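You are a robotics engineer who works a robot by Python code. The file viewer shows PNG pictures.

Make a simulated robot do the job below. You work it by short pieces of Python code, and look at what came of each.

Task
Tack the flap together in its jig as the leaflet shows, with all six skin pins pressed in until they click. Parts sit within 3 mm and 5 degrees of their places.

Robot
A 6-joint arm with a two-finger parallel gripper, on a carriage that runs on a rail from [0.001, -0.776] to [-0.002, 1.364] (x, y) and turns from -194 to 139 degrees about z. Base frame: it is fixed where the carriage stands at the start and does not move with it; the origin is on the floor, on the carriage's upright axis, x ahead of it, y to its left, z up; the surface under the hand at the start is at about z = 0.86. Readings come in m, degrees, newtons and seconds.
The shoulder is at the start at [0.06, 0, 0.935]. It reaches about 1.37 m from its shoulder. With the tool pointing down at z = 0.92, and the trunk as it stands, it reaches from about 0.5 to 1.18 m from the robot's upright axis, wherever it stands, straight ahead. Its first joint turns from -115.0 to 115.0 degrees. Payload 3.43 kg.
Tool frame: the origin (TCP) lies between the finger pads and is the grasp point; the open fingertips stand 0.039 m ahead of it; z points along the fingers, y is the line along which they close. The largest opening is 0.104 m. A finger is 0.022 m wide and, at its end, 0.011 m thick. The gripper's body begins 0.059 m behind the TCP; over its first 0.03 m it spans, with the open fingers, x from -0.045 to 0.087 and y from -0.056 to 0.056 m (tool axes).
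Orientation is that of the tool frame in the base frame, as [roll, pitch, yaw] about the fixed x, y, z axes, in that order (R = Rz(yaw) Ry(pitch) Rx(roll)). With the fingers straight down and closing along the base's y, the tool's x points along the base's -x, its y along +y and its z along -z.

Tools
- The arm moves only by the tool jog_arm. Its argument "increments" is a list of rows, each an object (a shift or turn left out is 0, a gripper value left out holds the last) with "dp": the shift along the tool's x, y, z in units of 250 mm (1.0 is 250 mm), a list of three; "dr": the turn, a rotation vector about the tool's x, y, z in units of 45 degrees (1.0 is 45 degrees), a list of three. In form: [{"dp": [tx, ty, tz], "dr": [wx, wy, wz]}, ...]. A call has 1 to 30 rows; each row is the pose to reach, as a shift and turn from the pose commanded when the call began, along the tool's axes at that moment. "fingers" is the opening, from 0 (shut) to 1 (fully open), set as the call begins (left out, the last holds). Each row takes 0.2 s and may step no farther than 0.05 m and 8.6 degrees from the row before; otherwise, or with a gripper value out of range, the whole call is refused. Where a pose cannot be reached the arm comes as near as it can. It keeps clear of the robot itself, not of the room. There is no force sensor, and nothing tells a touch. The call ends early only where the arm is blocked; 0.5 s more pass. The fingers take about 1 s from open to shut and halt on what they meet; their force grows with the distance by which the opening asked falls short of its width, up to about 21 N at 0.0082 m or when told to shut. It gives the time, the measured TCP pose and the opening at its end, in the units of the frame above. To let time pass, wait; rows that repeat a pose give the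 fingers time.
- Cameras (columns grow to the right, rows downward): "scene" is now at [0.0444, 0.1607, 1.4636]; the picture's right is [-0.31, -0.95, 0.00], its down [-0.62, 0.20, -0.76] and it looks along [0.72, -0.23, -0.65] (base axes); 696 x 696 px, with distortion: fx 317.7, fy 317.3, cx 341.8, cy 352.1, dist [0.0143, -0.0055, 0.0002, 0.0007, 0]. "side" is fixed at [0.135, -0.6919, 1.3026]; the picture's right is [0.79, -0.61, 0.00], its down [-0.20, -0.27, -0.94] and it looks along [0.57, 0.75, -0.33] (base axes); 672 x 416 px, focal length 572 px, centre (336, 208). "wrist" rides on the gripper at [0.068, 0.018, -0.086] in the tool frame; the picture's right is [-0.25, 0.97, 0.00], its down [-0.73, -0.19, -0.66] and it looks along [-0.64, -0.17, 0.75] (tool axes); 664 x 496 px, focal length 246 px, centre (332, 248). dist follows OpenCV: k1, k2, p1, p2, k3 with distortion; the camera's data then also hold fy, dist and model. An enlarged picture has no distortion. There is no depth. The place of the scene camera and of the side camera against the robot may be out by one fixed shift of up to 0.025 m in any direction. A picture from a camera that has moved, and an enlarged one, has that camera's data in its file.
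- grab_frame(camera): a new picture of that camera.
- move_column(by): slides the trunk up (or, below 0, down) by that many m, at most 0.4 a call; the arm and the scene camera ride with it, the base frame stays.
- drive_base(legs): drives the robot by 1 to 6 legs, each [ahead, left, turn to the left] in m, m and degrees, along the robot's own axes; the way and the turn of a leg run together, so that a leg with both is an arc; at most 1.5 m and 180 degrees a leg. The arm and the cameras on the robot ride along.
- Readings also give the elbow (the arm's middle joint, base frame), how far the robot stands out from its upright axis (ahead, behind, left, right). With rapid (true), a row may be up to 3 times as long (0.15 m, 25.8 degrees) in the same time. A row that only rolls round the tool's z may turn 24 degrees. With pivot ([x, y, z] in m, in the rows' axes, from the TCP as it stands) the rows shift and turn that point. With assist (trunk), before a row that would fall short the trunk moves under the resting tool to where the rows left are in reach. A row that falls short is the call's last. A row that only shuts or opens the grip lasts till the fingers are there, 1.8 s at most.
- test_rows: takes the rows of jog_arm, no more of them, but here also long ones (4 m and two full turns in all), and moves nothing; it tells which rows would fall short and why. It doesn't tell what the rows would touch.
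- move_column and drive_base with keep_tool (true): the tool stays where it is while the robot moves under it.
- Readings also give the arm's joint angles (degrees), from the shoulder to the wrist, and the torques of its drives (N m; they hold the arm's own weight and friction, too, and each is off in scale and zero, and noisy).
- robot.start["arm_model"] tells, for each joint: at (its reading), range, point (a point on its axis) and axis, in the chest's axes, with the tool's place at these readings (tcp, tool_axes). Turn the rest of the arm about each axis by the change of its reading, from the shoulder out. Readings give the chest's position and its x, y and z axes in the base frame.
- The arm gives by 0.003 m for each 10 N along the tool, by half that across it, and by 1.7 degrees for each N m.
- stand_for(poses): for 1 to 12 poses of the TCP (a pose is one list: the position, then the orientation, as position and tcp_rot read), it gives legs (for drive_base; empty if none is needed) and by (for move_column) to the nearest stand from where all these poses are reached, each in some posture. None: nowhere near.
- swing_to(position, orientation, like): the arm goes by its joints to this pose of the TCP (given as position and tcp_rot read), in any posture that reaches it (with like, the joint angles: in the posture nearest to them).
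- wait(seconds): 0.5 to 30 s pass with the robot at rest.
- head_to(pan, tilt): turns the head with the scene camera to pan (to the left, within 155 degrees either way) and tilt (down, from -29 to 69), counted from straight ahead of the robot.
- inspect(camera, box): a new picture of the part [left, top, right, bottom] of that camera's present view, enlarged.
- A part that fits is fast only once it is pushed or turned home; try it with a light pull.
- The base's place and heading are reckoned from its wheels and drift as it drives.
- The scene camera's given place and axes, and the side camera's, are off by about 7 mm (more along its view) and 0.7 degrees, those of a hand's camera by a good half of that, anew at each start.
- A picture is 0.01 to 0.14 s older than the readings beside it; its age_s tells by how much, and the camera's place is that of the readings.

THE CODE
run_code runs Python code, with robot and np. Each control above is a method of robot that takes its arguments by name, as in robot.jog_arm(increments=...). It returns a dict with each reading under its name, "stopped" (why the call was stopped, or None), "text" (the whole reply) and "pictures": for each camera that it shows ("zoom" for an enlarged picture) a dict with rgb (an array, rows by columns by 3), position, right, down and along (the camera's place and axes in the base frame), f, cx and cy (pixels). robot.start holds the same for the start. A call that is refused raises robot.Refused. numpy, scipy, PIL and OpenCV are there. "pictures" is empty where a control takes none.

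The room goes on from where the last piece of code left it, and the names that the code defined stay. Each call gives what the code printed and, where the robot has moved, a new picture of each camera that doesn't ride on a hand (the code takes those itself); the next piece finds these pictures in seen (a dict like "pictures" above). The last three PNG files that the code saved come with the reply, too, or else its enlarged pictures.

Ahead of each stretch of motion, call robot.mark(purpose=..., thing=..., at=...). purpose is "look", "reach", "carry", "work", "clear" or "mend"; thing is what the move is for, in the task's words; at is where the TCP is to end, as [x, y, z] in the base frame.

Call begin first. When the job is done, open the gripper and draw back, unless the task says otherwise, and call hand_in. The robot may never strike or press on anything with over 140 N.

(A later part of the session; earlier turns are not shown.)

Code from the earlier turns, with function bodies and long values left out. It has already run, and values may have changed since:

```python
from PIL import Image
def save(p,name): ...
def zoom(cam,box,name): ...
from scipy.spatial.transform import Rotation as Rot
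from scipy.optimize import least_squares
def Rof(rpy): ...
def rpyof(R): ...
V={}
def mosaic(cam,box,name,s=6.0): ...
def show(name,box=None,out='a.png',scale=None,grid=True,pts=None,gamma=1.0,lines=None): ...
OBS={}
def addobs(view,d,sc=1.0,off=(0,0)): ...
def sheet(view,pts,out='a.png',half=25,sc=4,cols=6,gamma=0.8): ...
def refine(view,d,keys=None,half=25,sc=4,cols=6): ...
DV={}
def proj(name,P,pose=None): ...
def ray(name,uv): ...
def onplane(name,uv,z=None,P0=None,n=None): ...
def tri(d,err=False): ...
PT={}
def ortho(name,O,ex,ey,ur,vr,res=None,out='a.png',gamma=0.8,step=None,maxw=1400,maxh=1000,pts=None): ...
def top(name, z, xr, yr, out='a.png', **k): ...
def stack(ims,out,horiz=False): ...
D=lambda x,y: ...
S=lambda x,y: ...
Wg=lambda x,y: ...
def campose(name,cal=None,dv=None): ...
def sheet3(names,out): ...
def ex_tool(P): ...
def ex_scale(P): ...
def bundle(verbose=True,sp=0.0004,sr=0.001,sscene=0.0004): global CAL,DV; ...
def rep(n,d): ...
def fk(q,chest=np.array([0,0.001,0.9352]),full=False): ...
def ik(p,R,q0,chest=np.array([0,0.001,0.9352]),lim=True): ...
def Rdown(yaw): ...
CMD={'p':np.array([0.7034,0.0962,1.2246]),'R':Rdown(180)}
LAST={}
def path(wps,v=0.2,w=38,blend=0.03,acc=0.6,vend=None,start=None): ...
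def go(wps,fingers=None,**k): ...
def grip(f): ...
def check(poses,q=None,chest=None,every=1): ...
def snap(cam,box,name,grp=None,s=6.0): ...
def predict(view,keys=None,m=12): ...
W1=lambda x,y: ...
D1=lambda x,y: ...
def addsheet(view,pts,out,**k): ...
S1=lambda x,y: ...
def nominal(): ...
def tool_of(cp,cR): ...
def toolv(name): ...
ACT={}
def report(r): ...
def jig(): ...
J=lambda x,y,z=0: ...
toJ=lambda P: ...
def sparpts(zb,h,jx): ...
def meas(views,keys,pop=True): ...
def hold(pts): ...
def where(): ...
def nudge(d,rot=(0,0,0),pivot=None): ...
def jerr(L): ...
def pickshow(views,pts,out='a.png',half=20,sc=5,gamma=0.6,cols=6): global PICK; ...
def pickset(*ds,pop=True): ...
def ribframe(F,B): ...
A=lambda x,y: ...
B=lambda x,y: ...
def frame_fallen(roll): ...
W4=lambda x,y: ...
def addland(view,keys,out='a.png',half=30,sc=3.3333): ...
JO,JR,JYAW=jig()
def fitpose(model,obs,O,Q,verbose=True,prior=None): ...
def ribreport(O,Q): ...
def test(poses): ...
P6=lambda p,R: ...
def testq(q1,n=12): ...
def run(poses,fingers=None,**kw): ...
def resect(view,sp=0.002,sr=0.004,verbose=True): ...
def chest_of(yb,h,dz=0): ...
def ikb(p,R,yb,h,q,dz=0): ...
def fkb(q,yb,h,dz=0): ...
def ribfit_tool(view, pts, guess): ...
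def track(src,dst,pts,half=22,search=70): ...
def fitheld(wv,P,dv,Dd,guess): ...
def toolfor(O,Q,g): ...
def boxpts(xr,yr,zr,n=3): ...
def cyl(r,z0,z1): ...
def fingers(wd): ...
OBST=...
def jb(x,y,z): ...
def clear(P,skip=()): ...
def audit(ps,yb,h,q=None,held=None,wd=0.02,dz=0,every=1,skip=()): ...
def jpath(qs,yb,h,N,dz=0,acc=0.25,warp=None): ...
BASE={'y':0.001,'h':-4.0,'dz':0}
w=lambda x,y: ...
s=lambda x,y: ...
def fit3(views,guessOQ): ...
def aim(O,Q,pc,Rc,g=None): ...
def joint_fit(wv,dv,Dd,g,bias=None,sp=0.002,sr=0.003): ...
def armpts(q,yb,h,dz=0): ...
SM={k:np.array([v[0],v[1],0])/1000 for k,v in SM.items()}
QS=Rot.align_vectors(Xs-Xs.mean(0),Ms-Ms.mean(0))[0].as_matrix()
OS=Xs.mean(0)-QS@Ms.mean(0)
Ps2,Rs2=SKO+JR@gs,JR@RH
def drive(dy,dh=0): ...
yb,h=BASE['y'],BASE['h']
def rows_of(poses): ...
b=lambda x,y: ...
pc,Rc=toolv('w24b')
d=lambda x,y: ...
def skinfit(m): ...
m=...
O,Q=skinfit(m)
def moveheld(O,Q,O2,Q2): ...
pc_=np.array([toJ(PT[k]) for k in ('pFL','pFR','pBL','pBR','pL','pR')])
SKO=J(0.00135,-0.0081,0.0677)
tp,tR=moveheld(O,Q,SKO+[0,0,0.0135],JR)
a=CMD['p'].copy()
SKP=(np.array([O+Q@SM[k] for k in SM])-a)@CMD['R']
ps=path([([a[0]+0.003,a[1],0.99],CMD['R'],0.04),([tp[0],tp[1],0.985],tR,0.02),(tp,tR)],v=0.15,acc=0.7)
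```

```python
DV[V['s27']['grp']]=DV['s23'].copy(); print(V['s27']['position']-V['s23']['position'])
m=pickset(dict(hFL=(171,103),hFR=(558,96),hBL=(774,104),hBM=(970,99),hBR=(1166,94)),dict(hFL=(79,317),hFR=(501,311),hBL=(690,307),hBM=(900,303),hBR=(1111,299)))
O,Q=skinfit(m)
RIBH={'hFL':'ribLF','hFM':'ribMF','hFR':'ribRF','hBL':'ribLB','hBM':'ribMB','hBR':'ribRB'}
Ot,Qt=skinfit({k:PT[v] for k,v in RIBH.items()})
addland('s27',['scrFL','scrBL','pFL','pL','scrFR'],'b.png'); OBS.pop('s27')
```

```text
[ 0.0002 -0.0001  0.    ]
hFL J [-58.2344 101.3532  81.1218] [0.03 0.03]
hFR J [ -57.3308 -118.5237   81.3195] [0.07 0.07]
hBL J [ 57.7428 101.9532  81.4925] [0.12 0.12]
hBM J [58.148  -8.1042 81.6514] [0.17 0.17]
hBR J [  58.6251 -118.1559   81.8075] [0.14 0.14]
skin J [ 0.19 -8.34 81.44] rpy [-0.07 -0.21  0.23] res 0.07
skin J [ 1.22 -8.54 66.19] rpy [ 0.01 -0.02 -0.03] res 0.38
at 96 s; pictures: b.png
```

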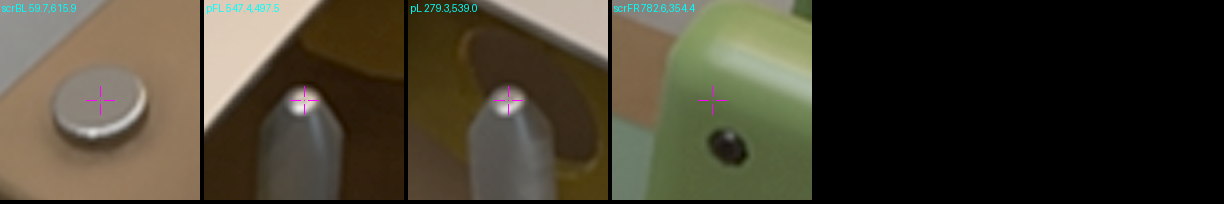

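```python
SKO=J(0.0013,-0.00835,0.0674)
t1=moveheld(O,Q,SKO+[0,0,0.010],JR); t2=moveheld(O,Q,SKO+[0,0,-0.0003],JR)
go([t1+(0.002,),t2],v=0.015,acc=0.3)
snap('side',[150,195,330,300],'d28'); snap('scene',[270,290,410,425],'s28'); DV[V['s28']['grp']]=DV['s23'].copy()
pickshow(['s28','d28'],{k:SKO+JR@SM[k] for k in ('hFL','hFM','hFR','hBL','hBM','hBR')})
show('d28',out='b.png',gamma=0.7)
```

```text
t 97.7 stop None act [0.4882 0.0963 0.9471] err mm [0.2 0.3 2.6] rot err [-0.17 -0.06 -0.15] read-act [ 0.3  0.4 -1.9] w 0.0015 
   q [-6.6, 43.2, 0.0, 139.6, -61.5, -91.5, 87.6] tq [-2.39, -51.59, -3.86, -0.31, -0.14, -1.77, -0.48] chest [-0.0012, 0.618, 0.9343]
at 98 s; pictures: scene, side, a.png, b.png
```

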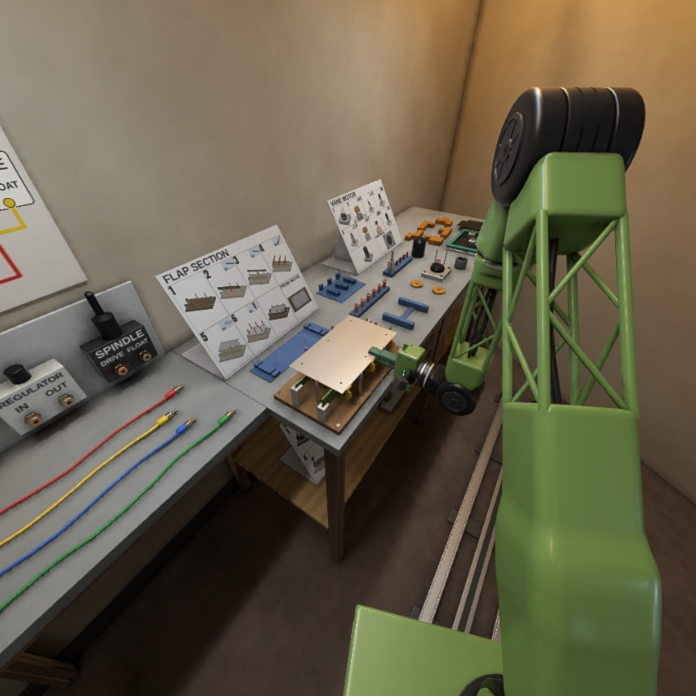

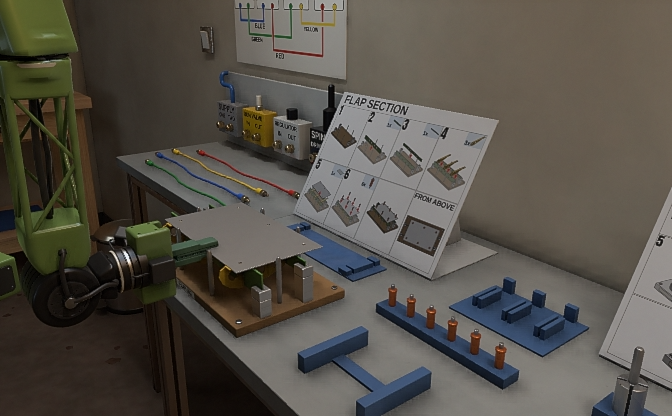

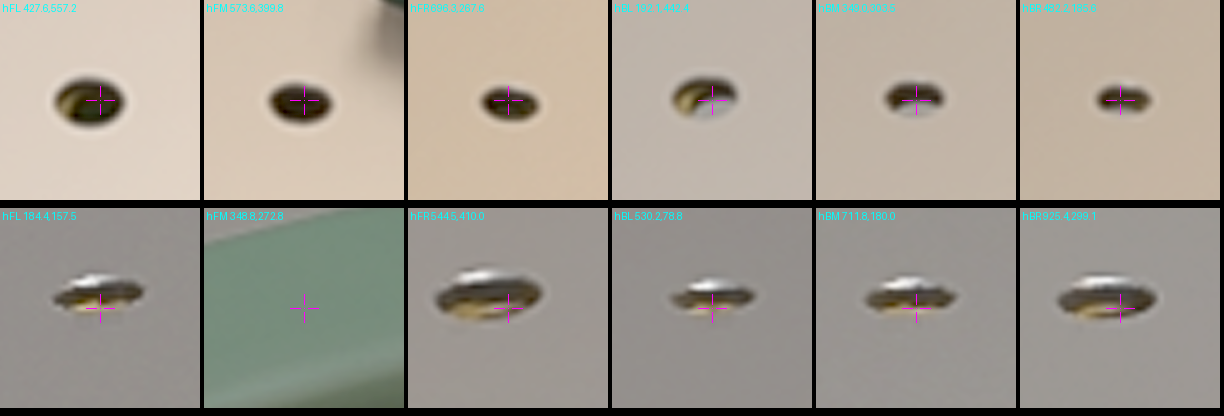

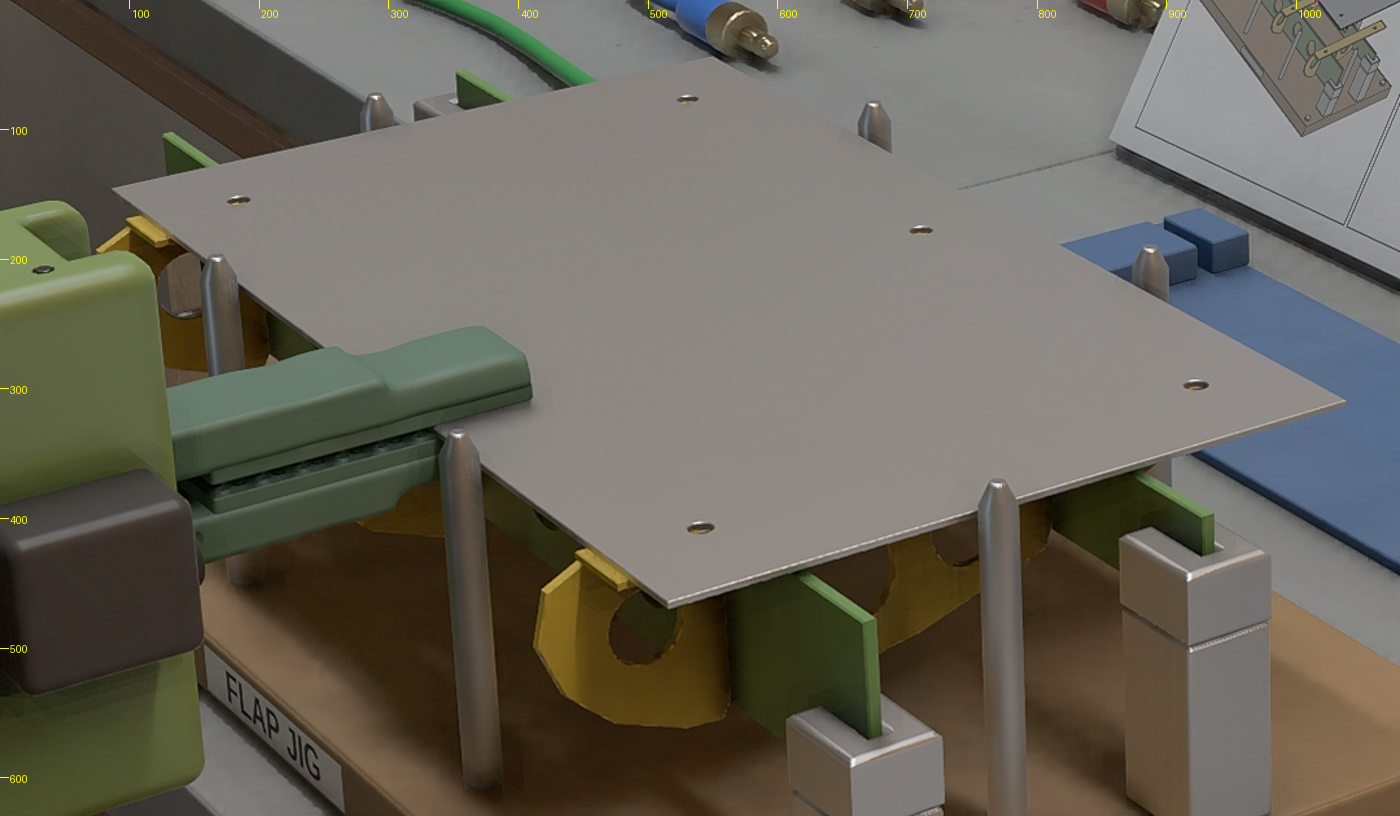

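```python
m=pickset(dict(hFL=(90,102),hFR=(510,104),hBL=(704,99),hBM=(914,99),hBR=(1123,101)),dict(hFL=(98,294),hFR=(489,295),hBL=(712,296),hBM=(910,296),hBR=(1107,298)))
O,Q=skinfit(m)
for k,v in RIBH.items(): print(k,((O+Q@SM[k]-PT[v])@JR*1000).round(2))
```

```text
hFL J [-56.3967 102.6242  67.894 ] [0.04 0.04]
hFR J [ -57.296  -117.4096   67.8724] [0.08 0.08]
hBL J [ 59.6215 102.2819  67.9063] [0.07 0.07]
hBM J [59.1755 -7.8379 67.9752] [0.06 0.06]
hBR J [  58.7164 -117.8641   67.8924] [0.09 0.09]
skin J [ 1.16 -7.6  67.9 ] rpy [ 0.   -0.02 -0.23] res 0.11
hFL [0.47 0.82 1.7 ]
hFM [-0.19  1.21  1.73]
hFR [-0.48  1.01  1.72]
hBL [0.47 1.13 1.72]
hBM [-0.16  0.95  1.7 ]
hBR [-0.45  0.54  1.74]
at 98 s; pictures: none, as the robot has not moved
```

```python
go([moveheld(O,Q,J(0.00125,-0.0084,0.0683),JR)],v=0.01,acc=0.2)
snap('side',[150,195,330,300],'d28'); snap('scene',[270,290,410,425],'s28'); DV[V['s28']['grp']]=DV['s23'].copy()
SKO=J(0.00125,-0.0084,0.0679)
pickshow(['s28','d28'],{k:SKO+JR@SM[k] for k in ('hFL','hFM','hFR','hBL','hBM','hBR')})
```

```text
t 98.3 stop None act [0.4871 0.0962 0.9451] err mm [-1.   1.3  0.2] rot err [-0.11 -0.11 -0.27] read-act [ 1.7 -1.2  0.4] w 0.0015 
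   q [-6.5, 43.2, 0.0, 139.4, -61.6, -91.5, 87.7] tq [-2.79, -50.17, -2.2, -1.17, 0.35, -1.64, -0.43] chest [-0.0012, 0.6181, 0.9343]
at 98 s; pictures: scene, side, a.png
```

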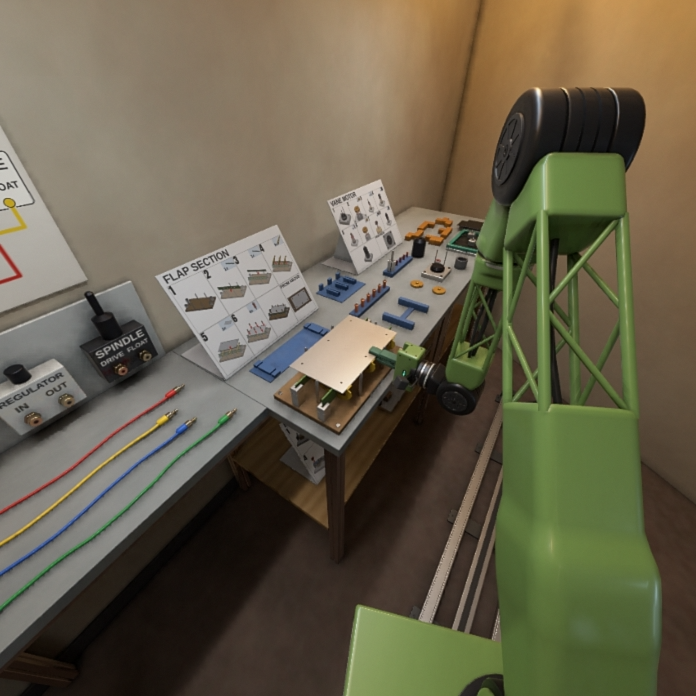

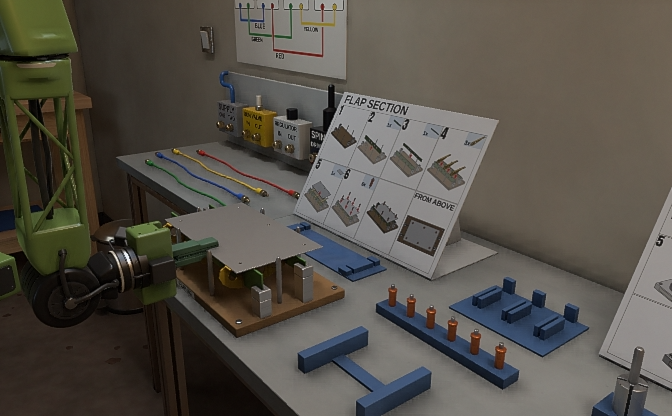

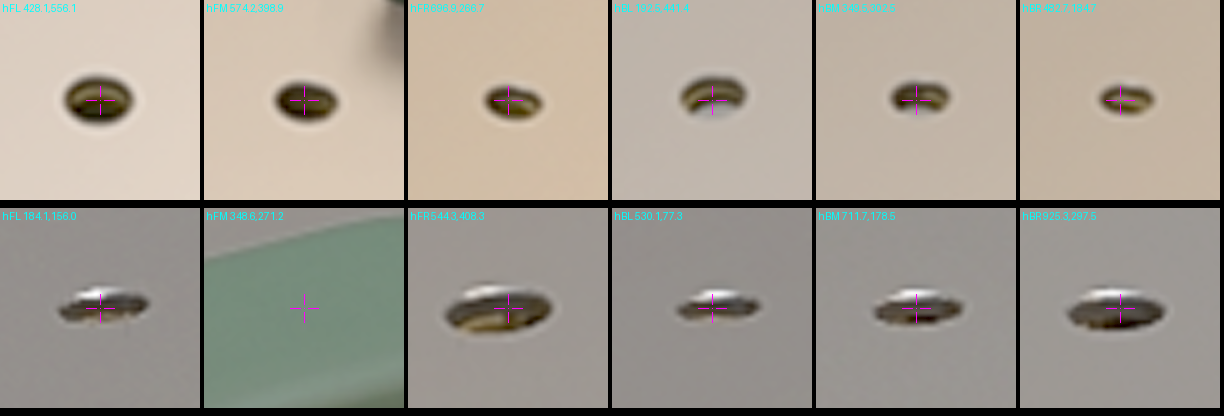

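```python
m=pickset(dict(hFL=(99,100),hFR=(513,103),hBL=(713,97),hBM=(920,98),hBR=(1127,100)),dict(hFL=(103,305),hFR=(498,309),hBL=(718,305),hBM=(918,307),hBR=(1116,309)))
O,Q=skinfit(m)
for k,v in RIBH.items(): print(k,((O+Q@SM[k]-PT[v])@JR*1000).round(2))
P=PT['pin3']; e=np.cross([0,0,1],P-campose('d0')[0]); e/=np.linalg.norm(e)
a_=ortho('d0',[P[0],P[1],0],-e,[0,0,1],(-0.02,0.02),(0.92,0.855),out=None,step=0.005,maxh=900)
P=PT['pin2']; e=np.cross([0,0,1],P-campose('w24b')[0]); e/=np.linalg.norm(e)
b_=ortho('w24b',[P[0],P[1],0],-e,[0,0,1],(-0.02,0.02),(0.92,0.855),out=None,step=0.005,maxh=900)
stack([a_,b_],'a.png',1)
show('w1',[1980,520,2230,680],'b.png',gamma=0.8,scale=5)
```

```text
hFL J [-56.6158 101.6496  67.9763] [0.1 0.1]
hFR J [ -57.29   -118.2792   67.9142] [0.05 0.05]
hBL J [ 59.4431 101.3173  68.0507] [0.12 0.12]
hBM J [59.1141 -8.7538 68.0414] [0.08 0.08]
hBR J [  58.7051 -118.7132   68.0206] [0.09 0.09]
skin J [ 1.07 -8.52 67.99] rpy [ 0.01 -0.05 -0.19] res 0.05
hFL [ 0.3  -0.14  1.78]
hFM [-0.28  0.24  1.79]
hFR [-0.5   0.05  1.77]
hBL [0.3  0.25 1.85]
hBM [-0.25  0.07  1.81]
hBR [-0.47 -0.35  1.83]
at 98 s; pictures: a.png, b.png
```

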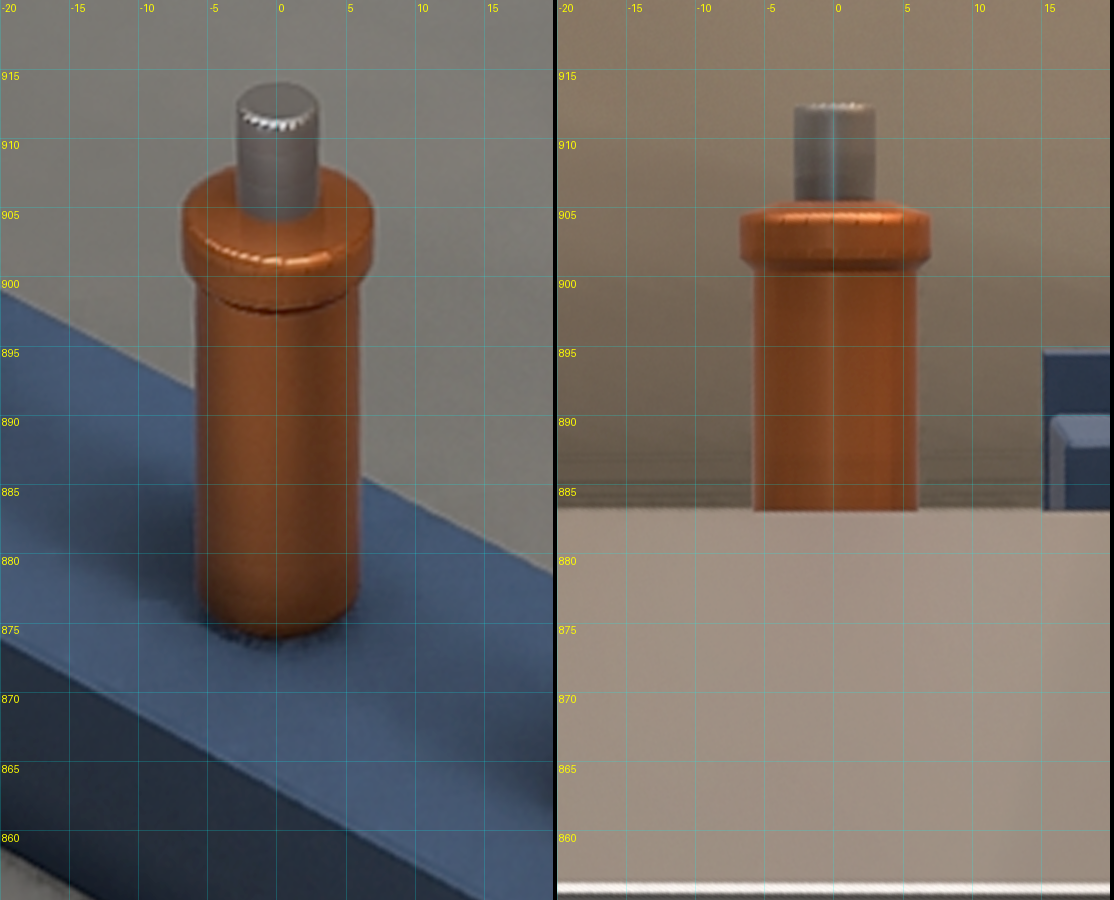

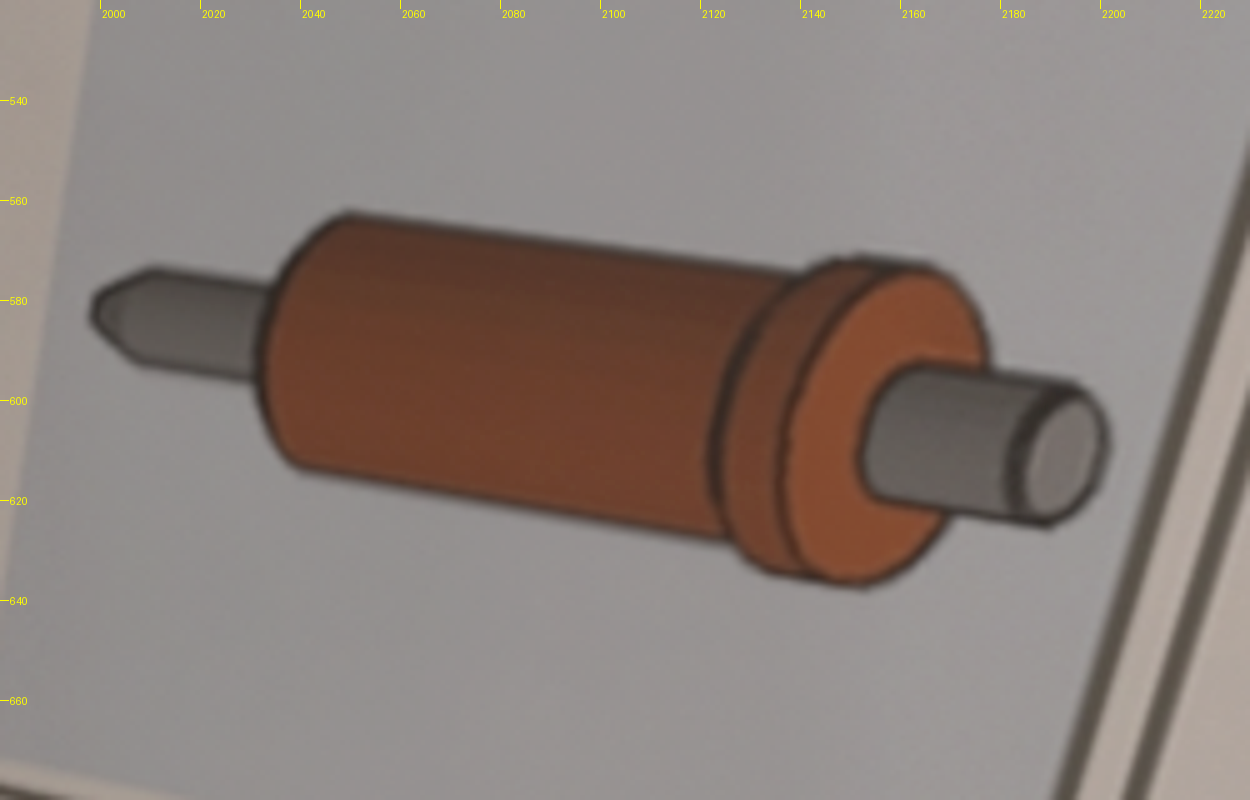

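```python
SKO,SKQ=O,Q
HOLE={k:SKO+SKQ@SM[k] for k in RIBH}
RP=Rdown(180)
for y_,h_ in ((0.3,-27),(0.35,-30),(0.4,-34),(0.45,-37)):
    print(y_,h_,[ikb(p,RP,y_,h_,[0,30,0,110,0,40,-30])[0][[0,3,6]].round(0).tolist() for p in (HOLE['hBL']+[0,0,.03],HOLE['hFL']+[0,0,.03],HOLE['hFR']+[0,0,.03],PT['pin1'],PT['pin6'])])
```

```text
0.3 -27 [[-23.0, 128.0, -4.0], [-22.0, 141.0, -5.0], [3.0, 133.0, -30.0], [5.0, 107.0, -32.0], [16.0, 89.0, -43.0]]
0.35 -30 [[-21.0, 127.0, -9.0], [-19.0, 140.0, -11.0], [4.0, 130.0, -34.0], [5.0, 104.0, -35.0], [15.0, 83.0, -45.0]]
0.4 -34 [[-21.0, 125.0, -13.0], [-17.0, 138.0, -17.0], [4.0, 127.0, -38.0], [4.0, 99.0, -38.0], [13.0, 77.0, -47.0]]
0.45 -37 [[-19.0, 124.0, -18.0], [-15.0, 136.0, -22.0], [4.0, 123.0, -41.0], [3.0, 95.0, -40.0], [12.0, 70.0, -49.0]]
at 98 s; pictures: none, as the robot has not moved
```

```python
RP=Rdown(180)
OBST['skin']=((0.486,0.645),(-0.016,0.256),(0.9455,0.9475))
qd=np.array([0,60,0,90,0,40,0.])
def chk(yb,h):
    out=[]
    for k,P in [('pin1',PT['pin1']*[1,1,0]+[0,0,0.9058]),('pin6',PT['pin6']*[1,1,0]+[0,0,0.9058]),('pin6u',PT['pin6']*[1,1,0]+[0,0,1.03])]+[(k,HOLE[k]*[1,1,0]+[0,0,0.9765]) for k in ['hFL','hBL','hFR','hBR']]+[('hFLu',HOLE['hFL']*[1,1,0]+[0,0,1.03]),('mid',np.array([0.5,0,1.04]))]:
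        q,e=ikb(P,RP,yb,h,qd); print(' ',k,q.round(0),round(e,3))
for yb,h in [(0.45,-35),(0.4,-32)]:
    print(yb,h); chk(yb,h)
for h in (-68.07,-35):
    print(ikb(np.array([0.5,0,1.04]),RP,0.618,h,qd))
r=robot.stand_for(poses=[[*map(float,PT['pin6'][:2]),0.9058,180,0,180],[*map(float,HOLE['hBL'][:2]),0.9765,180,0,180],[*map(float,HOLE['hFL'][:2]),0.9765,180,0,180]]); print(r['text'])
print(LAST['joint angles'])
```

```text
0.45 -35
  pin1 [  5.  41.   0.  95.   0.  44. -40.] 0.0
  pin6 [ 14.  52.   0.  70.   0.  58. -49.] 0.0
  pin6u [ 14.  47.   0.  64.   0.  69. -49.] 0.0
  hFL [-13.  17.   0. 136.   0.  27. -22.] 0.0
  hBL [-17.  23.   0. 124.   0.  33. -18.] 0.0
  hFR [  7.  24.   0. 123.   0.  34. -42.] 0.0
  hBR [  0.  29.   0. 112.   0.  39. -35.] 0.0
  hFLu [-13.  13.   0. 133.   0.  34. -22.] 0.0
  mid [  8.  20.   0. 119.   0.  41. -43.] 0.0
0.4 -32
  pin1 [  6.  40.   0. 100.   0.  41. -38.] 0.0
  pin6 [ 15.  49.   0.  77.   0.  54. -47.] 0.0
  pin6u [ 15.  44.   0.  71.   0.  65. -47.] 0.0
  hFL [-15.  16.   0. 138.   0.  26. -17.] 0.0
  hBL [-18.  22.   0. 126.   0.  32. -14.] 0.0
  hFR [  6.  22.   0. 127.   0.  32. -38.] 0.0
  hBR [  0.  27.   0. 115.   0.  38. -32.] 0.0
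  hFLu [-15.  12.   0. 135.   0.  34. -17.] 0.0
  mid [  7.  18.   0. 123.   0.  40. -39.] 0.0
(array([-18.4113,  27.7579,   0.    , 103.7085,   0.0051,  48.5427, -49.6549]), np.float64(1.3125093675528728e-12))
(array([ 17.3116,  27.7359,   0.    , 103.7518,   0.0051,  48.5214, -52.3078]), np.float64(2.266306960096032e-12))
legs: [[0.1563, -0.0624, 0.0], [0.0, 0.0, 30.0]]
by: 0.0
[-6.5, 43.2, 0.0, 139.4, -61.6, -91.5, 87.7]
at 98 s; pictures: scene, side
```

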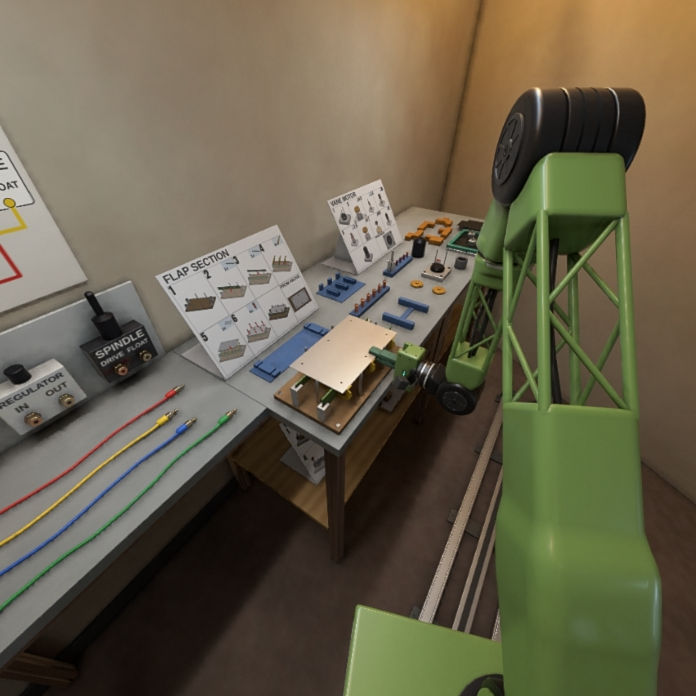

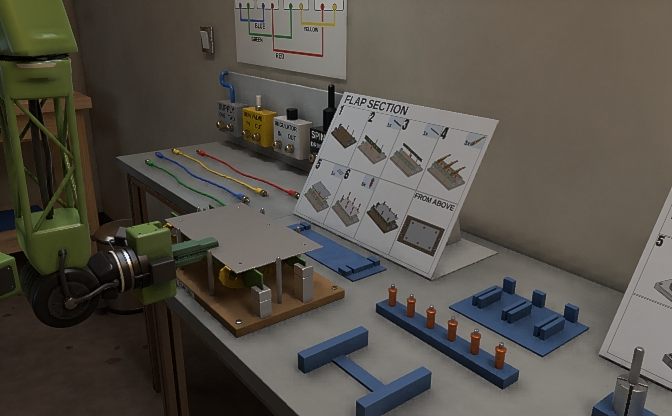

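```python
yb,h=BASE['y'],BASE['h']
q0=np.array(LAST['joint angles'])
q0,_=ikb(CMD['p'],CMD['R'],yb,h,q0)
pa=CMD['p']+[-0.036,0,0.0]
qa,e=ikb(pa,CMD['R'],yb,h,q0); print(qa,e)
pb=CMD['p']+[-0.045,-0.005,0.07]
qb,e=ikb(pb,CMD['R'],yb,h,qa); print(qb,e)
PM=np.array([0.50,0.0,1.04])
qe,e=ikb(PM,RP,yb,h,qd); print(qe)
pc=np.array([0.45,0.06,1.10]); qc,e=ikb(pc,CMD['R'],yb,h,qb); print(qc,e)
seg1=path([(pa,None)],v=0.07,acc=0.4)
print(len(seg1))
keep=dict(CMD); CMD['p']=pa
qmid=(qc*0.5+qe*0.5); 
seg2=jpath([qa,qb,qc,qe+[3,-3,0,0,0,-20,0],qe],yb,h,22)
CMD.update(keep)
audit(seg1+seg2,yb,h,wd=0.0104)
print(test(seg1+seg2))
```

```text
[ -2.7511  43.1901   0.     141.3701 -65.7054 -92.0377  85.9576] 2.353098287256346e-13
[ -1.6127  35.5053   0.     140.5235 -66.8033 -88.593   93.7634] 2.691747379473103e-13
[-18.4039  27.763    0.     103.6985   0.0051  48.5476 -49.6601]
[ -1.0173  27.8449   0.     134.5262 -68.2755 -83.4592 106.4548] 2.908335567263165e-13
5
min time 4.57
max step [ 0.0272 10.5127]
0 [0.485 0.095 0.945] [ -6.  43. 140. -62. -91.  88.] st  1  | body    33 bench    fing     3 skin     arm   141 bench   
1 [0.476 0.095 0.945] [ -5.  43. 140. -63. -92.  87.] st  1  | body    38 bench    fing     3 skin     arm   149 bench   
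2 [0.464 0.095 0.945] [ -4.  43. 141. -64. -92.  87.] st  1  | body    47 bench    fing     3 skin     arm   160 bench   
3 [0.455 0.095 0.945] [ -3.  43. 141. -65. -92.  86.] st  1  | body    55 bench    fing     7 ribM     arm   168 bench   
4 [0.452 0.095 0.945] [ -3.  43. 141. -66. -92.  86.] st  0  | body    58 bench    fing     7 ribM     arm   171 bench   
5 [0.452 0.094 0.95 ] [ -3.  43. 141. -66. -92.  87.] st  1  | body    60 bench    fing     7 ribM     arm   174 bench   
6 [0.451 0.091 0.965] [ -2.  41. 141. -66. -91.  88.] st  2  | body    70 bench    fing    11 ribM     arm   181 bench   
7 [0.453 0.08  0.986] [ -2.  38. 140. -65. -88.  89.] st  3  | body    82 ribM     fing    17 pFR      arm   191 ribM    
8 [0.459 0.063 0.999] [ -3.  36. 138. -64. -83.  87.] st  5  | body    81 ribR     fing    26 pFR      arm   187 ribM    
9 [0.466 0.041 1.006] [ -3.  34. 136. -61. -77.  83.] st  6  | body    78 ribR     fing    34 pFR      arm   182 ribM    
10 [0.473 0.015 1.01 ] [ -4.  33. 134. -58. -71.  76.] st  7  | body    73 ribR     fing    39 skin     arm   178 ribM    
11 [ 0.479 -0.011  1.014] [ -4.  32. 131. -54. -64.  69.] st  7  | body    71 pFR      fing    42 skin     arm   171 pFR     
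12 [ 0.483 -0.037  1.017] [ -5.  31. 129. -50. -56.  61.] st  8  | body    63 pFR      fing    53 skin     arm   167 pFR     
13 [ 0.485 -0.061  1.021] [ -6.  30. 127. -46. -49.  53.] st  9  | body    59 pFR      fing    67 sparF    arm   164 pFR     
14 [ 0.485 -0.083  1.024] [ -7.  29. 124. -42. -41.  44.] st  9  | body    62 ribR     fing    79 sparF    arm   165 pFR     
15 [ 0.484 -0.102  1.028] [ -8.  29. 122. -37. -32.  34.] st 10  | body    63 ribR     fing    90 sparF    arm   168 pFR     
16 [ 0.482 -0.115  1.032] [ -9.  28. 119. -32. -23.  23.] st 11  | body    72 ribR     fing   101 sparF    arm   175 pFR     
17 [ 0.48  -0.122  1.035] [-10.  28. 117. -27. -13.  12.] st 11  | body    87 ribR     fing   107 sparF    arm   185 pFR     
18 [ 0.48  -0.121  1.037] [-12.  27. 114. -22.  -3.  -0.] st 12  | body   105 ribR     fing   107 sparF    arm   197 pFR     
19 [ 0.481 -0.111  1.04 ] [-13.  27. 112. -17.   8. -12.] st 12  | body   113 skin     fing   100 sparF    arm   211 pFR     
20 [ 0.485 -0.093  1.041] [-14.  27. 109. -12.  18. -23.] st 11  | body   122 skin     fing    90 sparF    arm   225 pFR     
21 [ 0.49  -0.07   1.043] [-15.  27. 107.  -7.  27. -33.] st 10  | body   132 skin     fing    81 sparF    arm   240 pFR     
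22 [ 0.496 -0.047  1.045] [-17.  27. 105.  -4.  35. -41.] st  8  | body   140 pFR      fing    75 skin     arm   250 pFR     
23 [ 0.499 -0.028  1.045] [-17.  27. 104.  -2.  41. -46.] st  6  | body   143 pFR      fing    74 skin     arm   257 pFR     
24 [ 0.501 -0.013  1.044] [-18.  27. 104.  -0.  45. -49.] st  4  | body   145 pFR      fing    74 skin     arm   258 pR      
25 [ 0.5   -0.003  1.041] [-18.  28. 104.  -0.  48. -50.] st  3  | body   145 pFR      fing    72 skin     arm   256 pR      
26 [0.5  0.   1.04] [-18.  28. 104.   0.  49. -50.] st  1  | body   145 pFR      fing    71 skin     arm   254 pR      
every row is in reach
at 98 s; pictures: scene, side
```

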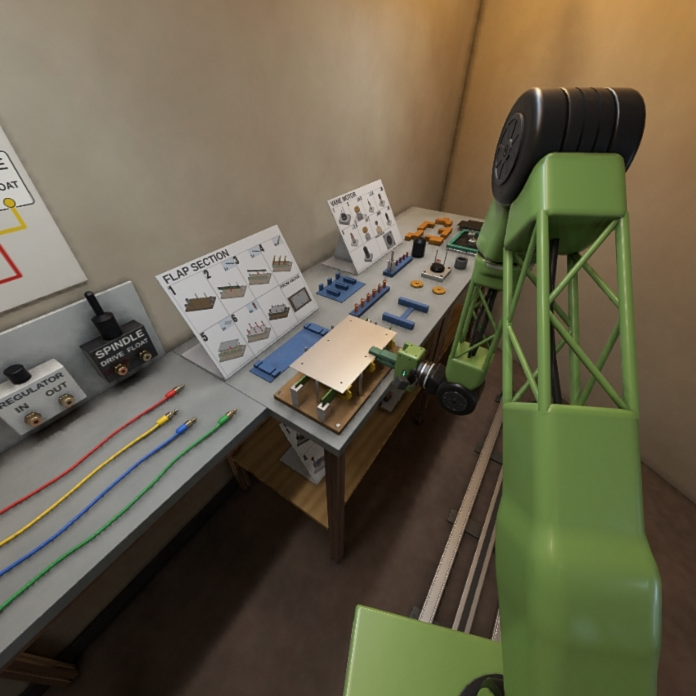

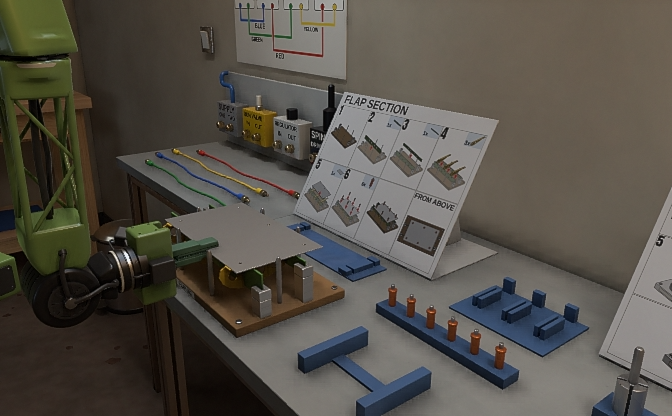

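```python
PM=np.array([0.65,-0.15,1.04])
qe,e=ikb(PM,RP,yb,h,qd); print(qe, ikb(PM,RP,yb,-35,qd)[0])
from math import comb
def bez(cs,s):
    n=len(cs)-1; return sum(comb(n,i)*s**i*(1-s)**(n-i)*np.array(cs[i],float) for i in range(n+1))
def sm(x): x=np.clip(x,0,1); return x*x*(3-2*x)
# dense: retreat, corner, then turn on the way
dense=[]; q=q0.copy()
p0=CMD['p'].copy(); R0=CMD['R'].copy()
pA=p0+[-0.030,0,0]; pB=p0+[-0.043,0,0.002]; pC=p0+[-0.043,-0.002,0.03]
for s in np.linspace(0,1,30): 
    p=p0+(pA-p0)*s; q,_=ikb(p,R0,yb,h,q); dense.append((p,R0,q,0.07))
for s in np.linspace(0,1,30)[1:]:
    p=bez([pA,pB,pC],s); q,_=ikb(p,R0,yb,h,q); dense.append((p,R0,q,0.07+0.05*s))
qs=q.copy()
for s in np.linspace(0,1,200)[1:]:
    p=bez([pC,pC+[0,-0.005,0.09],PM+[-0.12,0.13,0.03],PM],s)
    u=np.clip((s-0.03)/0.97,0,1); u=0.75*u+0.25*sm(u)
    wq=qs[4:]+(qe[4:]-qs[4:])*u
    def f(x):
        return (fkb(np.r_[x[0],x[1],0,x[2],wq],yb,h)[0]-p)*1000
    x=least_squares(f,q[[0,1,3]]).x; q=np.r_[x[0],x[1],0,x[2],wq]
    dense.append((p,fkb(q,yb,h)[1],q,0.2))
def retime(dense,N=None,acc=0.5,w=38):
    ds=[max(np.linalg.norm(b[0]-a[0])/b[3],np.degrees(Rot.from_matrix(a[1].T@b[1]).magnitude())/w,np.abs(b[2]-a[2]).max()/70,1e-9) for a,b in zip(dense,dense[1:])]
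    S=np.r_[0,np.cumsum(ds)]; T0=S[-1]; N=N or int(np.ceil((T0+acc)/0.2)); T=N*0.2; vm=T0/(T-acc); out=[]
    for k in range(1,N+1):
        t=k*0.2; s=0.5*vm*t*t/acc if t<acc else (T0-0.5*vm*(T-t)**2/acc if t>T-acc else vm*(t-acc/2))
        j=min(np.searchsorted(S,s,side='right')-1,len(ds)-1); a,b=dense[j],dense[j+1]; u=min(1,(s-S[j])/ds[j])
        out.append((a[0]+(b[0]-a[0])*u,a[1]@Rot.from_rotvec(Rot.from_matrix(a[1].T@b[1]).as_rotvec()*u).as_matrix()))
    return out
ps=retime(dense); print(len(ps))
audit(ps,yb,h,wd=0.0104)
print(test(ps[:30]))
```

```text
[-19.4455  43.8007   0.      70.4645   0.0063  65.744  -48.6191] [ 15.6832  43.7      0.      70.6823   0.0063  65.6268 -50.6802]
28
0 [0.485 0.095 0.945] [ -6.  43. 140. -62. -91.  88.] st  1  | body    32 bench    fing     3 skin     arm   141 bench   
1 [0.477 0.095 0.945] [ -5.  43. 140. -63. -92.  87.] st  1  | body    38 bench    fing     3 skin     arm   149 bench   
2 [0.464 0.095 0.945] [ -4.  43. 141. -65. -92.  87.] st  1  | body    48 bench    fing     3 skin     arm   161 bench   
3 [0.45  0.095 0.95 ] [ -3.  43. 141. -66. -92.  86.] st  1  | body    61 bench    fing     7 ribM     arm   175 bench   
4 [0.445 0.093 0.969] [ -2.  40. 141. -66. -91.  88.] st  2  | body    77 bench    fing    13 ribM     arm   188 bench   
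5 [0.446 0.091 0.988] [ -2.  38. 141. -65. -88.  87.] st  3  | body    89 ribM     fing    24 pFR      arm   199 ribM    
6 [0.447 0.089 0.997] [ -3.  35. 141. -63. -83.  82.] st  5  | body    91 ribM     fing    30 pFR      arm   200 ribM    
7 [0.449 0.086 1.005] [ -3.  33. 141. -61. -78.  78.] st  5  | body    93 ribM     fing    36 pFR      arm   201 ribM    
8 [0.451 0.083 1.012] [ -4.  31. 141. -59. -73.  74.] st  5  | body    97 ribM     fing    39 pFR      arm   202 ribM    
9 [0.454 0.079 1.018] [ -5.  29. 140. -57. -68.  69.] st  5  | body   102 pFR      fing    41 pFR      arm   203 ribM    
10 [0.458 0.074 1.024] [ -6.  27. 140. -54. -62.  64.] st  6  | body   100 pFL      fing    45 pFR      arm   203 pFL     
11 [0.462 0.069 1.03 ] [ -8.  25. 139. -52. -56.  59.] st  6  | body    98 pFL      fing    50 pFR      arm   202 pFL     
12 [0.467 0.062 1.035] [ -9.  24. 138. -49. -50.  53.] st  6  | body    95 pFL      fing    55 pFR      arm   201 pFL     
13 [0.472 0.055 1.039] [-11.  22. 136. -47. -44.  48.] st  6  | body    93 pFL      fing    62 pFR      arm   200 pFL     
14 [0.479 0.048 1.043] [-12.  21. 134. -44. -37.  42.] st  7  | body    93 pFL      fing    69 pFR      arm   199 pFL     
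15 [0.486 0.039 1.047] [-14.  21. 132. -41. -30.  36.] st  7  | body    95 pFL      fing    75 skin     arm   199 pFL     
16 [0.494 0.029 1.05 ] [-15.  21. 130. -38. -23.  29.] st  7  | body    96 ribM     fing    79 skin     arm   200 pFL     
17 [0.503 0.018 1.053] [-17.  21. 126. -34. -15.  22.] st  8  | body    99 ribM     fing    82 skin     arm   203 pFL     
18 [0.513 0.005 1.055] [-19.  21. 123. -31.  -6.  15.] st  8  | body   104 ribM     fing    82 skin     arm   210 pFL     
19 [ 0.525 -0.009  1.056] [-20.  22. 119. -27.   2.   7.] st  9  | body   107 pFR      fing    79 pR       arm   217 pFR     
20 [ 0.539 -0.024  1.056] [-21.  24. 113. -23.  11.  -1.] st  9  | body   113 pFR      fing    75 pR       arm   225 pFR     
21 [ 0.554 -0.042  1.056] [-21.  26. 108. -19.  21.  -9.] st  9 BAD | body   125 pFR      fing    75 pR       arm   236 pFR     
22 [ 0.57  -0.061  1.055] [-21.  29. 101. -15.  31. -18.] st 10 BAD | body   138 pR       fing    79 pR       arm   248 skin    
23 [ 0.589 -0.082  1.053] [-21.  32.  94. -11.  40. -26.] st 10 BAD | body   139 pR       fing    90 pR       arm   252 pR      
24 [ 0.609 -0.105  1.049] [-21.  36.  86.  -7.  50. -35.] st 10  | body   146 pR       fing    98 sparB    arm   260 skin    
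25 [ 0.63  -0.128  1.045] [-20.  40.  78.  -3.  59. -42.] st  9  | body   159 pR       fing   112 forkB-1  arm   267 skin    
26 [ 0.645 -0.144  1.041] [-20.  43.  72.  -1.  64. -47.] st  6  | body   165 sparB    fing   110 pins     arm   274 skin    
27 [ 0.65 -0.15  1.04] [-19.  44.  70.   0.  66. -49.] st  2  | body   168 sparB    fing   108 pins     arm   276 skin    
would fall short: row 23, 24 (row 23: the arm would meet the robot's body; short by 0.026 m and 8.0 degrees; another posture of the arm reaches the last pose; with assist the robot looks for a place from which the rows are in reach)
at 98 s; pictures: scene, side
```

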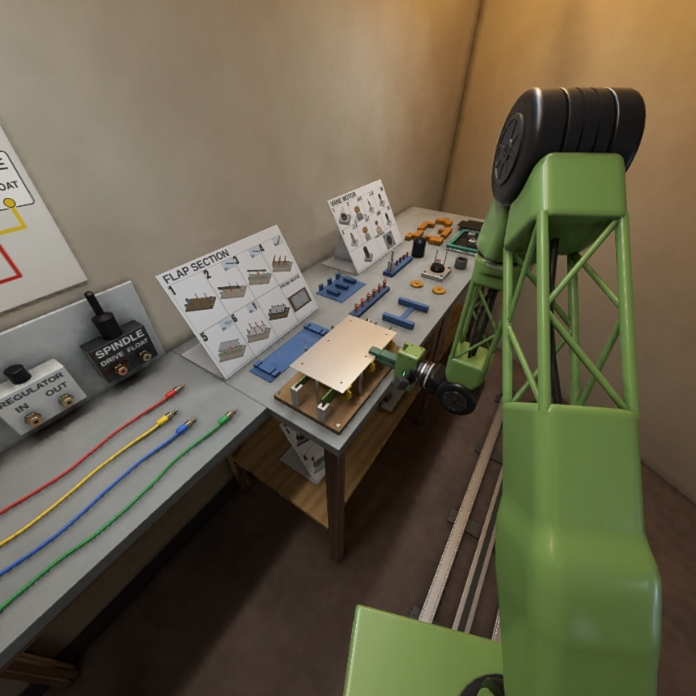

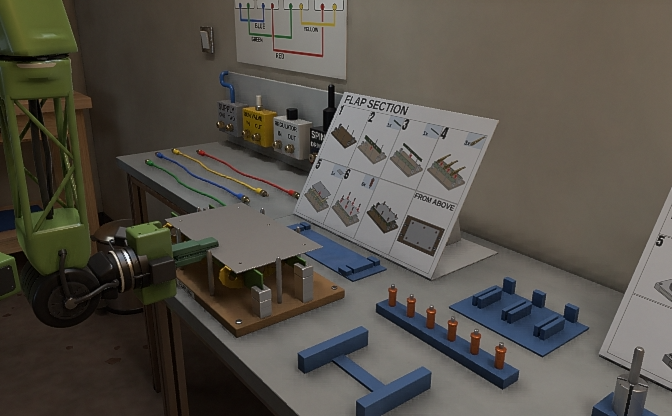

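```python
PM=np.array([0.64,-0.15,1.04])
qe,e=ikb(PM,RP,yb,h,qd); print(qe, ikb(PM,RP,yb,-35,qd)[0])
dense=dense[:59]; q=qs.copy()
for s in np.linspace(0,1,200)[1:]:
    p=bez([pC,pC+[0,-0.01,0.09],PM+[-0.15,0.05,0.025],PM],s)
    u=np.clip((s-0.03)/0.97,0,1); u=0.75*u+0.25*sm(u)
    wq=qs[4:]+(qe[4:]-qs[4:])*u
    def f(x):
        return (fkb(np.r_[x[0],x[1],0,x[2],wq],yb,h)[0]-p)*1000
    x=least_squares(f,q[[0,1,3]]).x; q=np.r_[x[0],x[1],0,x[2],wq]
    dense.append((p,fkb(q,yb,h)[1],q,0.2))
ps=retime(dense); print(len(ps))
ps[-1]=(PM,RP)
audit(ps,yb,h,wd=0.0104)
print(np.max([(np.linalg.norm(b[0]-a[0]),np.degrees(Rot.from_matrix(a[1].T@b[1]).magnitude())) for a,b in zip(ps,ps[1:])],0))
print(test(ps[:30]))
```

```text
[-18.9895  43.2135   0.      71.7342   0.0063  65.0614 -49.0751] [ 16.1538  43.1389   0.      71.8953   0.0063  64.9749 -51.1507]
29
0 [0.485 0.095 0.945] [ -6.  43. 140. -62. -91.  88.] st  1  | body    32 bench    fing     3 skin     arm   141 bench   
1 [0.477 0.095 0.945] [ -5.  43. 140. -63. -92.  87.] st  1  | body    37 bench    fing     3 skin     arm   148 bench   
2 [0.464 0.095 0.945] [ -4.  43. 141. -64. -92.  87.] st  1  | body    47 bench    fing     3 skin     arm   160 bench   
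3 [0.451 0.095 0.949] [ -3.  43. 141. -66. -92.  86.] st  1  | body    60 bench    fing     7 ribM     arm   174 bench   
4 [0.445 0.093 0.967] [ -2.  41. 141. -66. -91.  88.] st  2  | body    76 bench    fing    12 ribM     arm   187 bench   
5 [0.445 0.09  0.987] [ -2.  38. 141. -66. -89.  87.] st  3  | body    89 ribM     fing    23 pFR      arm   199 ribM    
6 [0.446 0.087 0.995] [ -2.  36. 141. -64. -84.  83.] st  5  | body    91 ribM     fing    29 pFR      arm   200 ribM    
7 [0.447 0.083 1.003] [ -3.  33. 141. -62. -79.  79.] st  5  | body    95 ribM     fing    34 pFR      arm   202 ribM    
8 [0.448 0.078 1.01 ] [ -3.  31. 141. -59. -74.  75.] st  5  | body   100 ribM     fing    37 pFR      arm   203 ribM    
9 [0.45  0.071 1.016] [ -4.  29. 140. -57. -69.  70.] st  5  | body   103 pFR      fing    40 pFR      arm   204 ribM    
10 [0.452 0.065 1.022] [ -5.  28. 139. -55. -64.  65.] st  5  | body   103 pFL      fing    44 pFR      arm   205 ribM    
11 [0.455 0.057 1.027] [ -6.  26. 138. -53. -58.  60.] st  6  | body   102 pFL      fing    50 pFR      arm   205 ribM    
12 [0.458 0.048 1.032] [ -7.  25. 137. -50. -53.  55.] st  6  | body   100 pFL      fing    57 pFR      arm   205 ribM    
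13 [0.461 0.039 1.036] [ -8.  23. 136. -48. -47.  50.] st  6  | body    99 pFL      fing    66 ribR     arm   205 ribM    
14 [0.466 0.029 1.04 ] [-10.  22. 134. -45. -40.  44.] st  6  | body    98 ribM     fing    69 ribR     arm   204 ribM    
15 [0.471 0.018 1.044] [-11.  22. 132. -42. -33.  38.] st  7  | body    97 ribM     fing    73 skin     arm   204 ribM    
16 [0.476 0.006 1.047] [-12.  22. 130. -39. -26.  32.] st  7  | body    98 ribM     fing    77 skin     arm   204 ribM    
17 [ 0.483 -0.007  1.05 ] [-14.  22. 127. -36. -19.  25.] st  7  | body   101 ribM     fing    80 skin     arm   206 ribM    
18 [ 0.491 -0.021  1.052] [-15.  22. 123. -32. -11.  18.] st  8  | body   101 pFR      fing    80 skin     arm   205 pFR     
19 [ 0.5   -0.036  1.053] [-16.  23. 120. -29.  -3.  11.] st  8  | body   104 pFR      fing    81 skin     arm   208 pFR     
20 [ 0.511 -0.052  1.054] [-17.  24. 115. -25.   6.   3.] st  9  | body   110 pFR      fing    83 pR       arm   213 pFR     
21 [ 0.524 -0.068  1.054] [-18.  26. 110. -21.  15.  -5.] st  9  | body   122 pFR      fing    85 pR       arm   224 pFR     
22 [ 0.539 -0.085  1.054] [-18.  28. 104. -17.  24. -13.] st  9  | body   130 pR       fing    90 pR       arm   238 pFR     
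23 [ 0.556 -0.101  1.052] [-19.  31.  98. -13.  33. -21.] st  9  | body   133 pR       fing    98 pR       arm   242 pR      
24 [ 0.575 -0.116  1.05 ] [-19.  34.  91. -10.  43. -29.] st  9  | body   139 pR       fing   107 pR       arm   249 pR      
25 [ 0.596 -0.13   1.047] [-19.  37.  84.  -6.  51. -37.] st  9  | body   148 pR       fing   112 sparB    arm   260 pR      
26 [ 0.619 -0.142  1.043] [-19.  40.  77.  -3.  59. -44.] st  8  | body   159 pR       fing   118 pins     arm   269 skin    
27 [ 0.634 -0.148  1.041] [-19.  42.  73.  -1.  64. -48.] st  5  | body   165 sparB    fing   112 pins     arm   274 skin    
28 [ 0.64 -0.15  1.04] [-19.  43.  72.   0.  65. -49.] st  2  | body   167 sparB    fing   110 pins     arm   276 skin    
[0.0257 7.3457]
every row is in reach
at 98 s; pictures: scene, side
```

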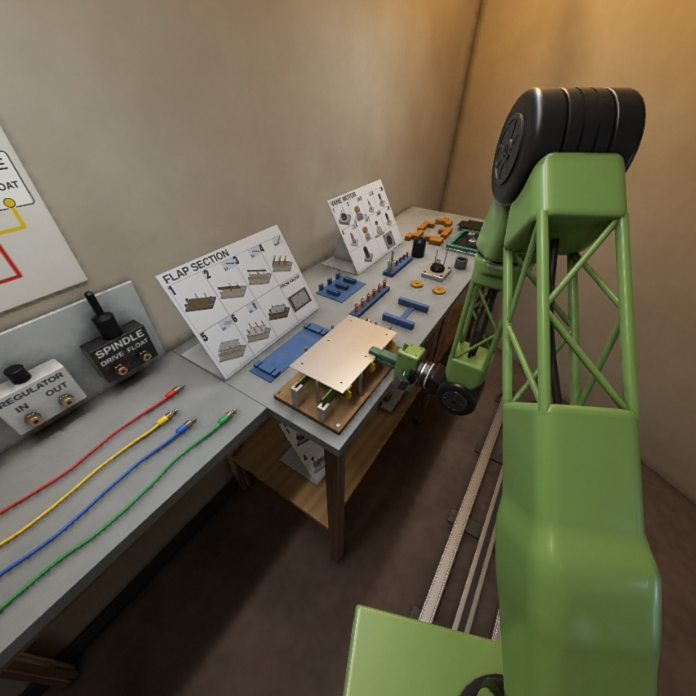

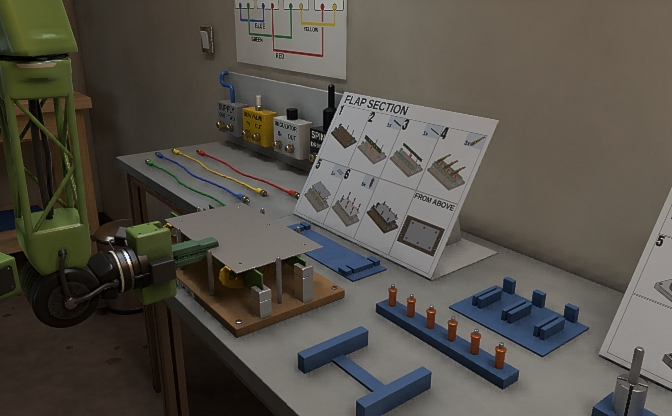

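```python
robot.mark(purpose='clear',thing='skin',at=[float(x) for x in pC])
grip(0.10)
snap('side',[140,190,340,300],'d29'); show('d29',out='a.png',gamma=0.7)
Image.fromarray(LAST['wrist']['rgb']).resize((1328,992),Image.BICUBIC).save('b.png')
```

```text
t 98.9 stop None act [0.4871 0.096  0.9451] err mm [-1.   1.1  0.1] rot err [-0.11 -0.08 -0.27] read-act [ 1.6 -1.2  0.4] w 0.0101 
   q [-6.5, 43.2, 0.0, 139.4, -61.6, -91.5, 87.7] tq [-2.02, -51.4, -3.13, 1.22, -0.04, -1.72, -0.37] chest [-0.0012, 0.618, 0.9343]
at 99 s; pictures: scene, side, a.png, b.png
```

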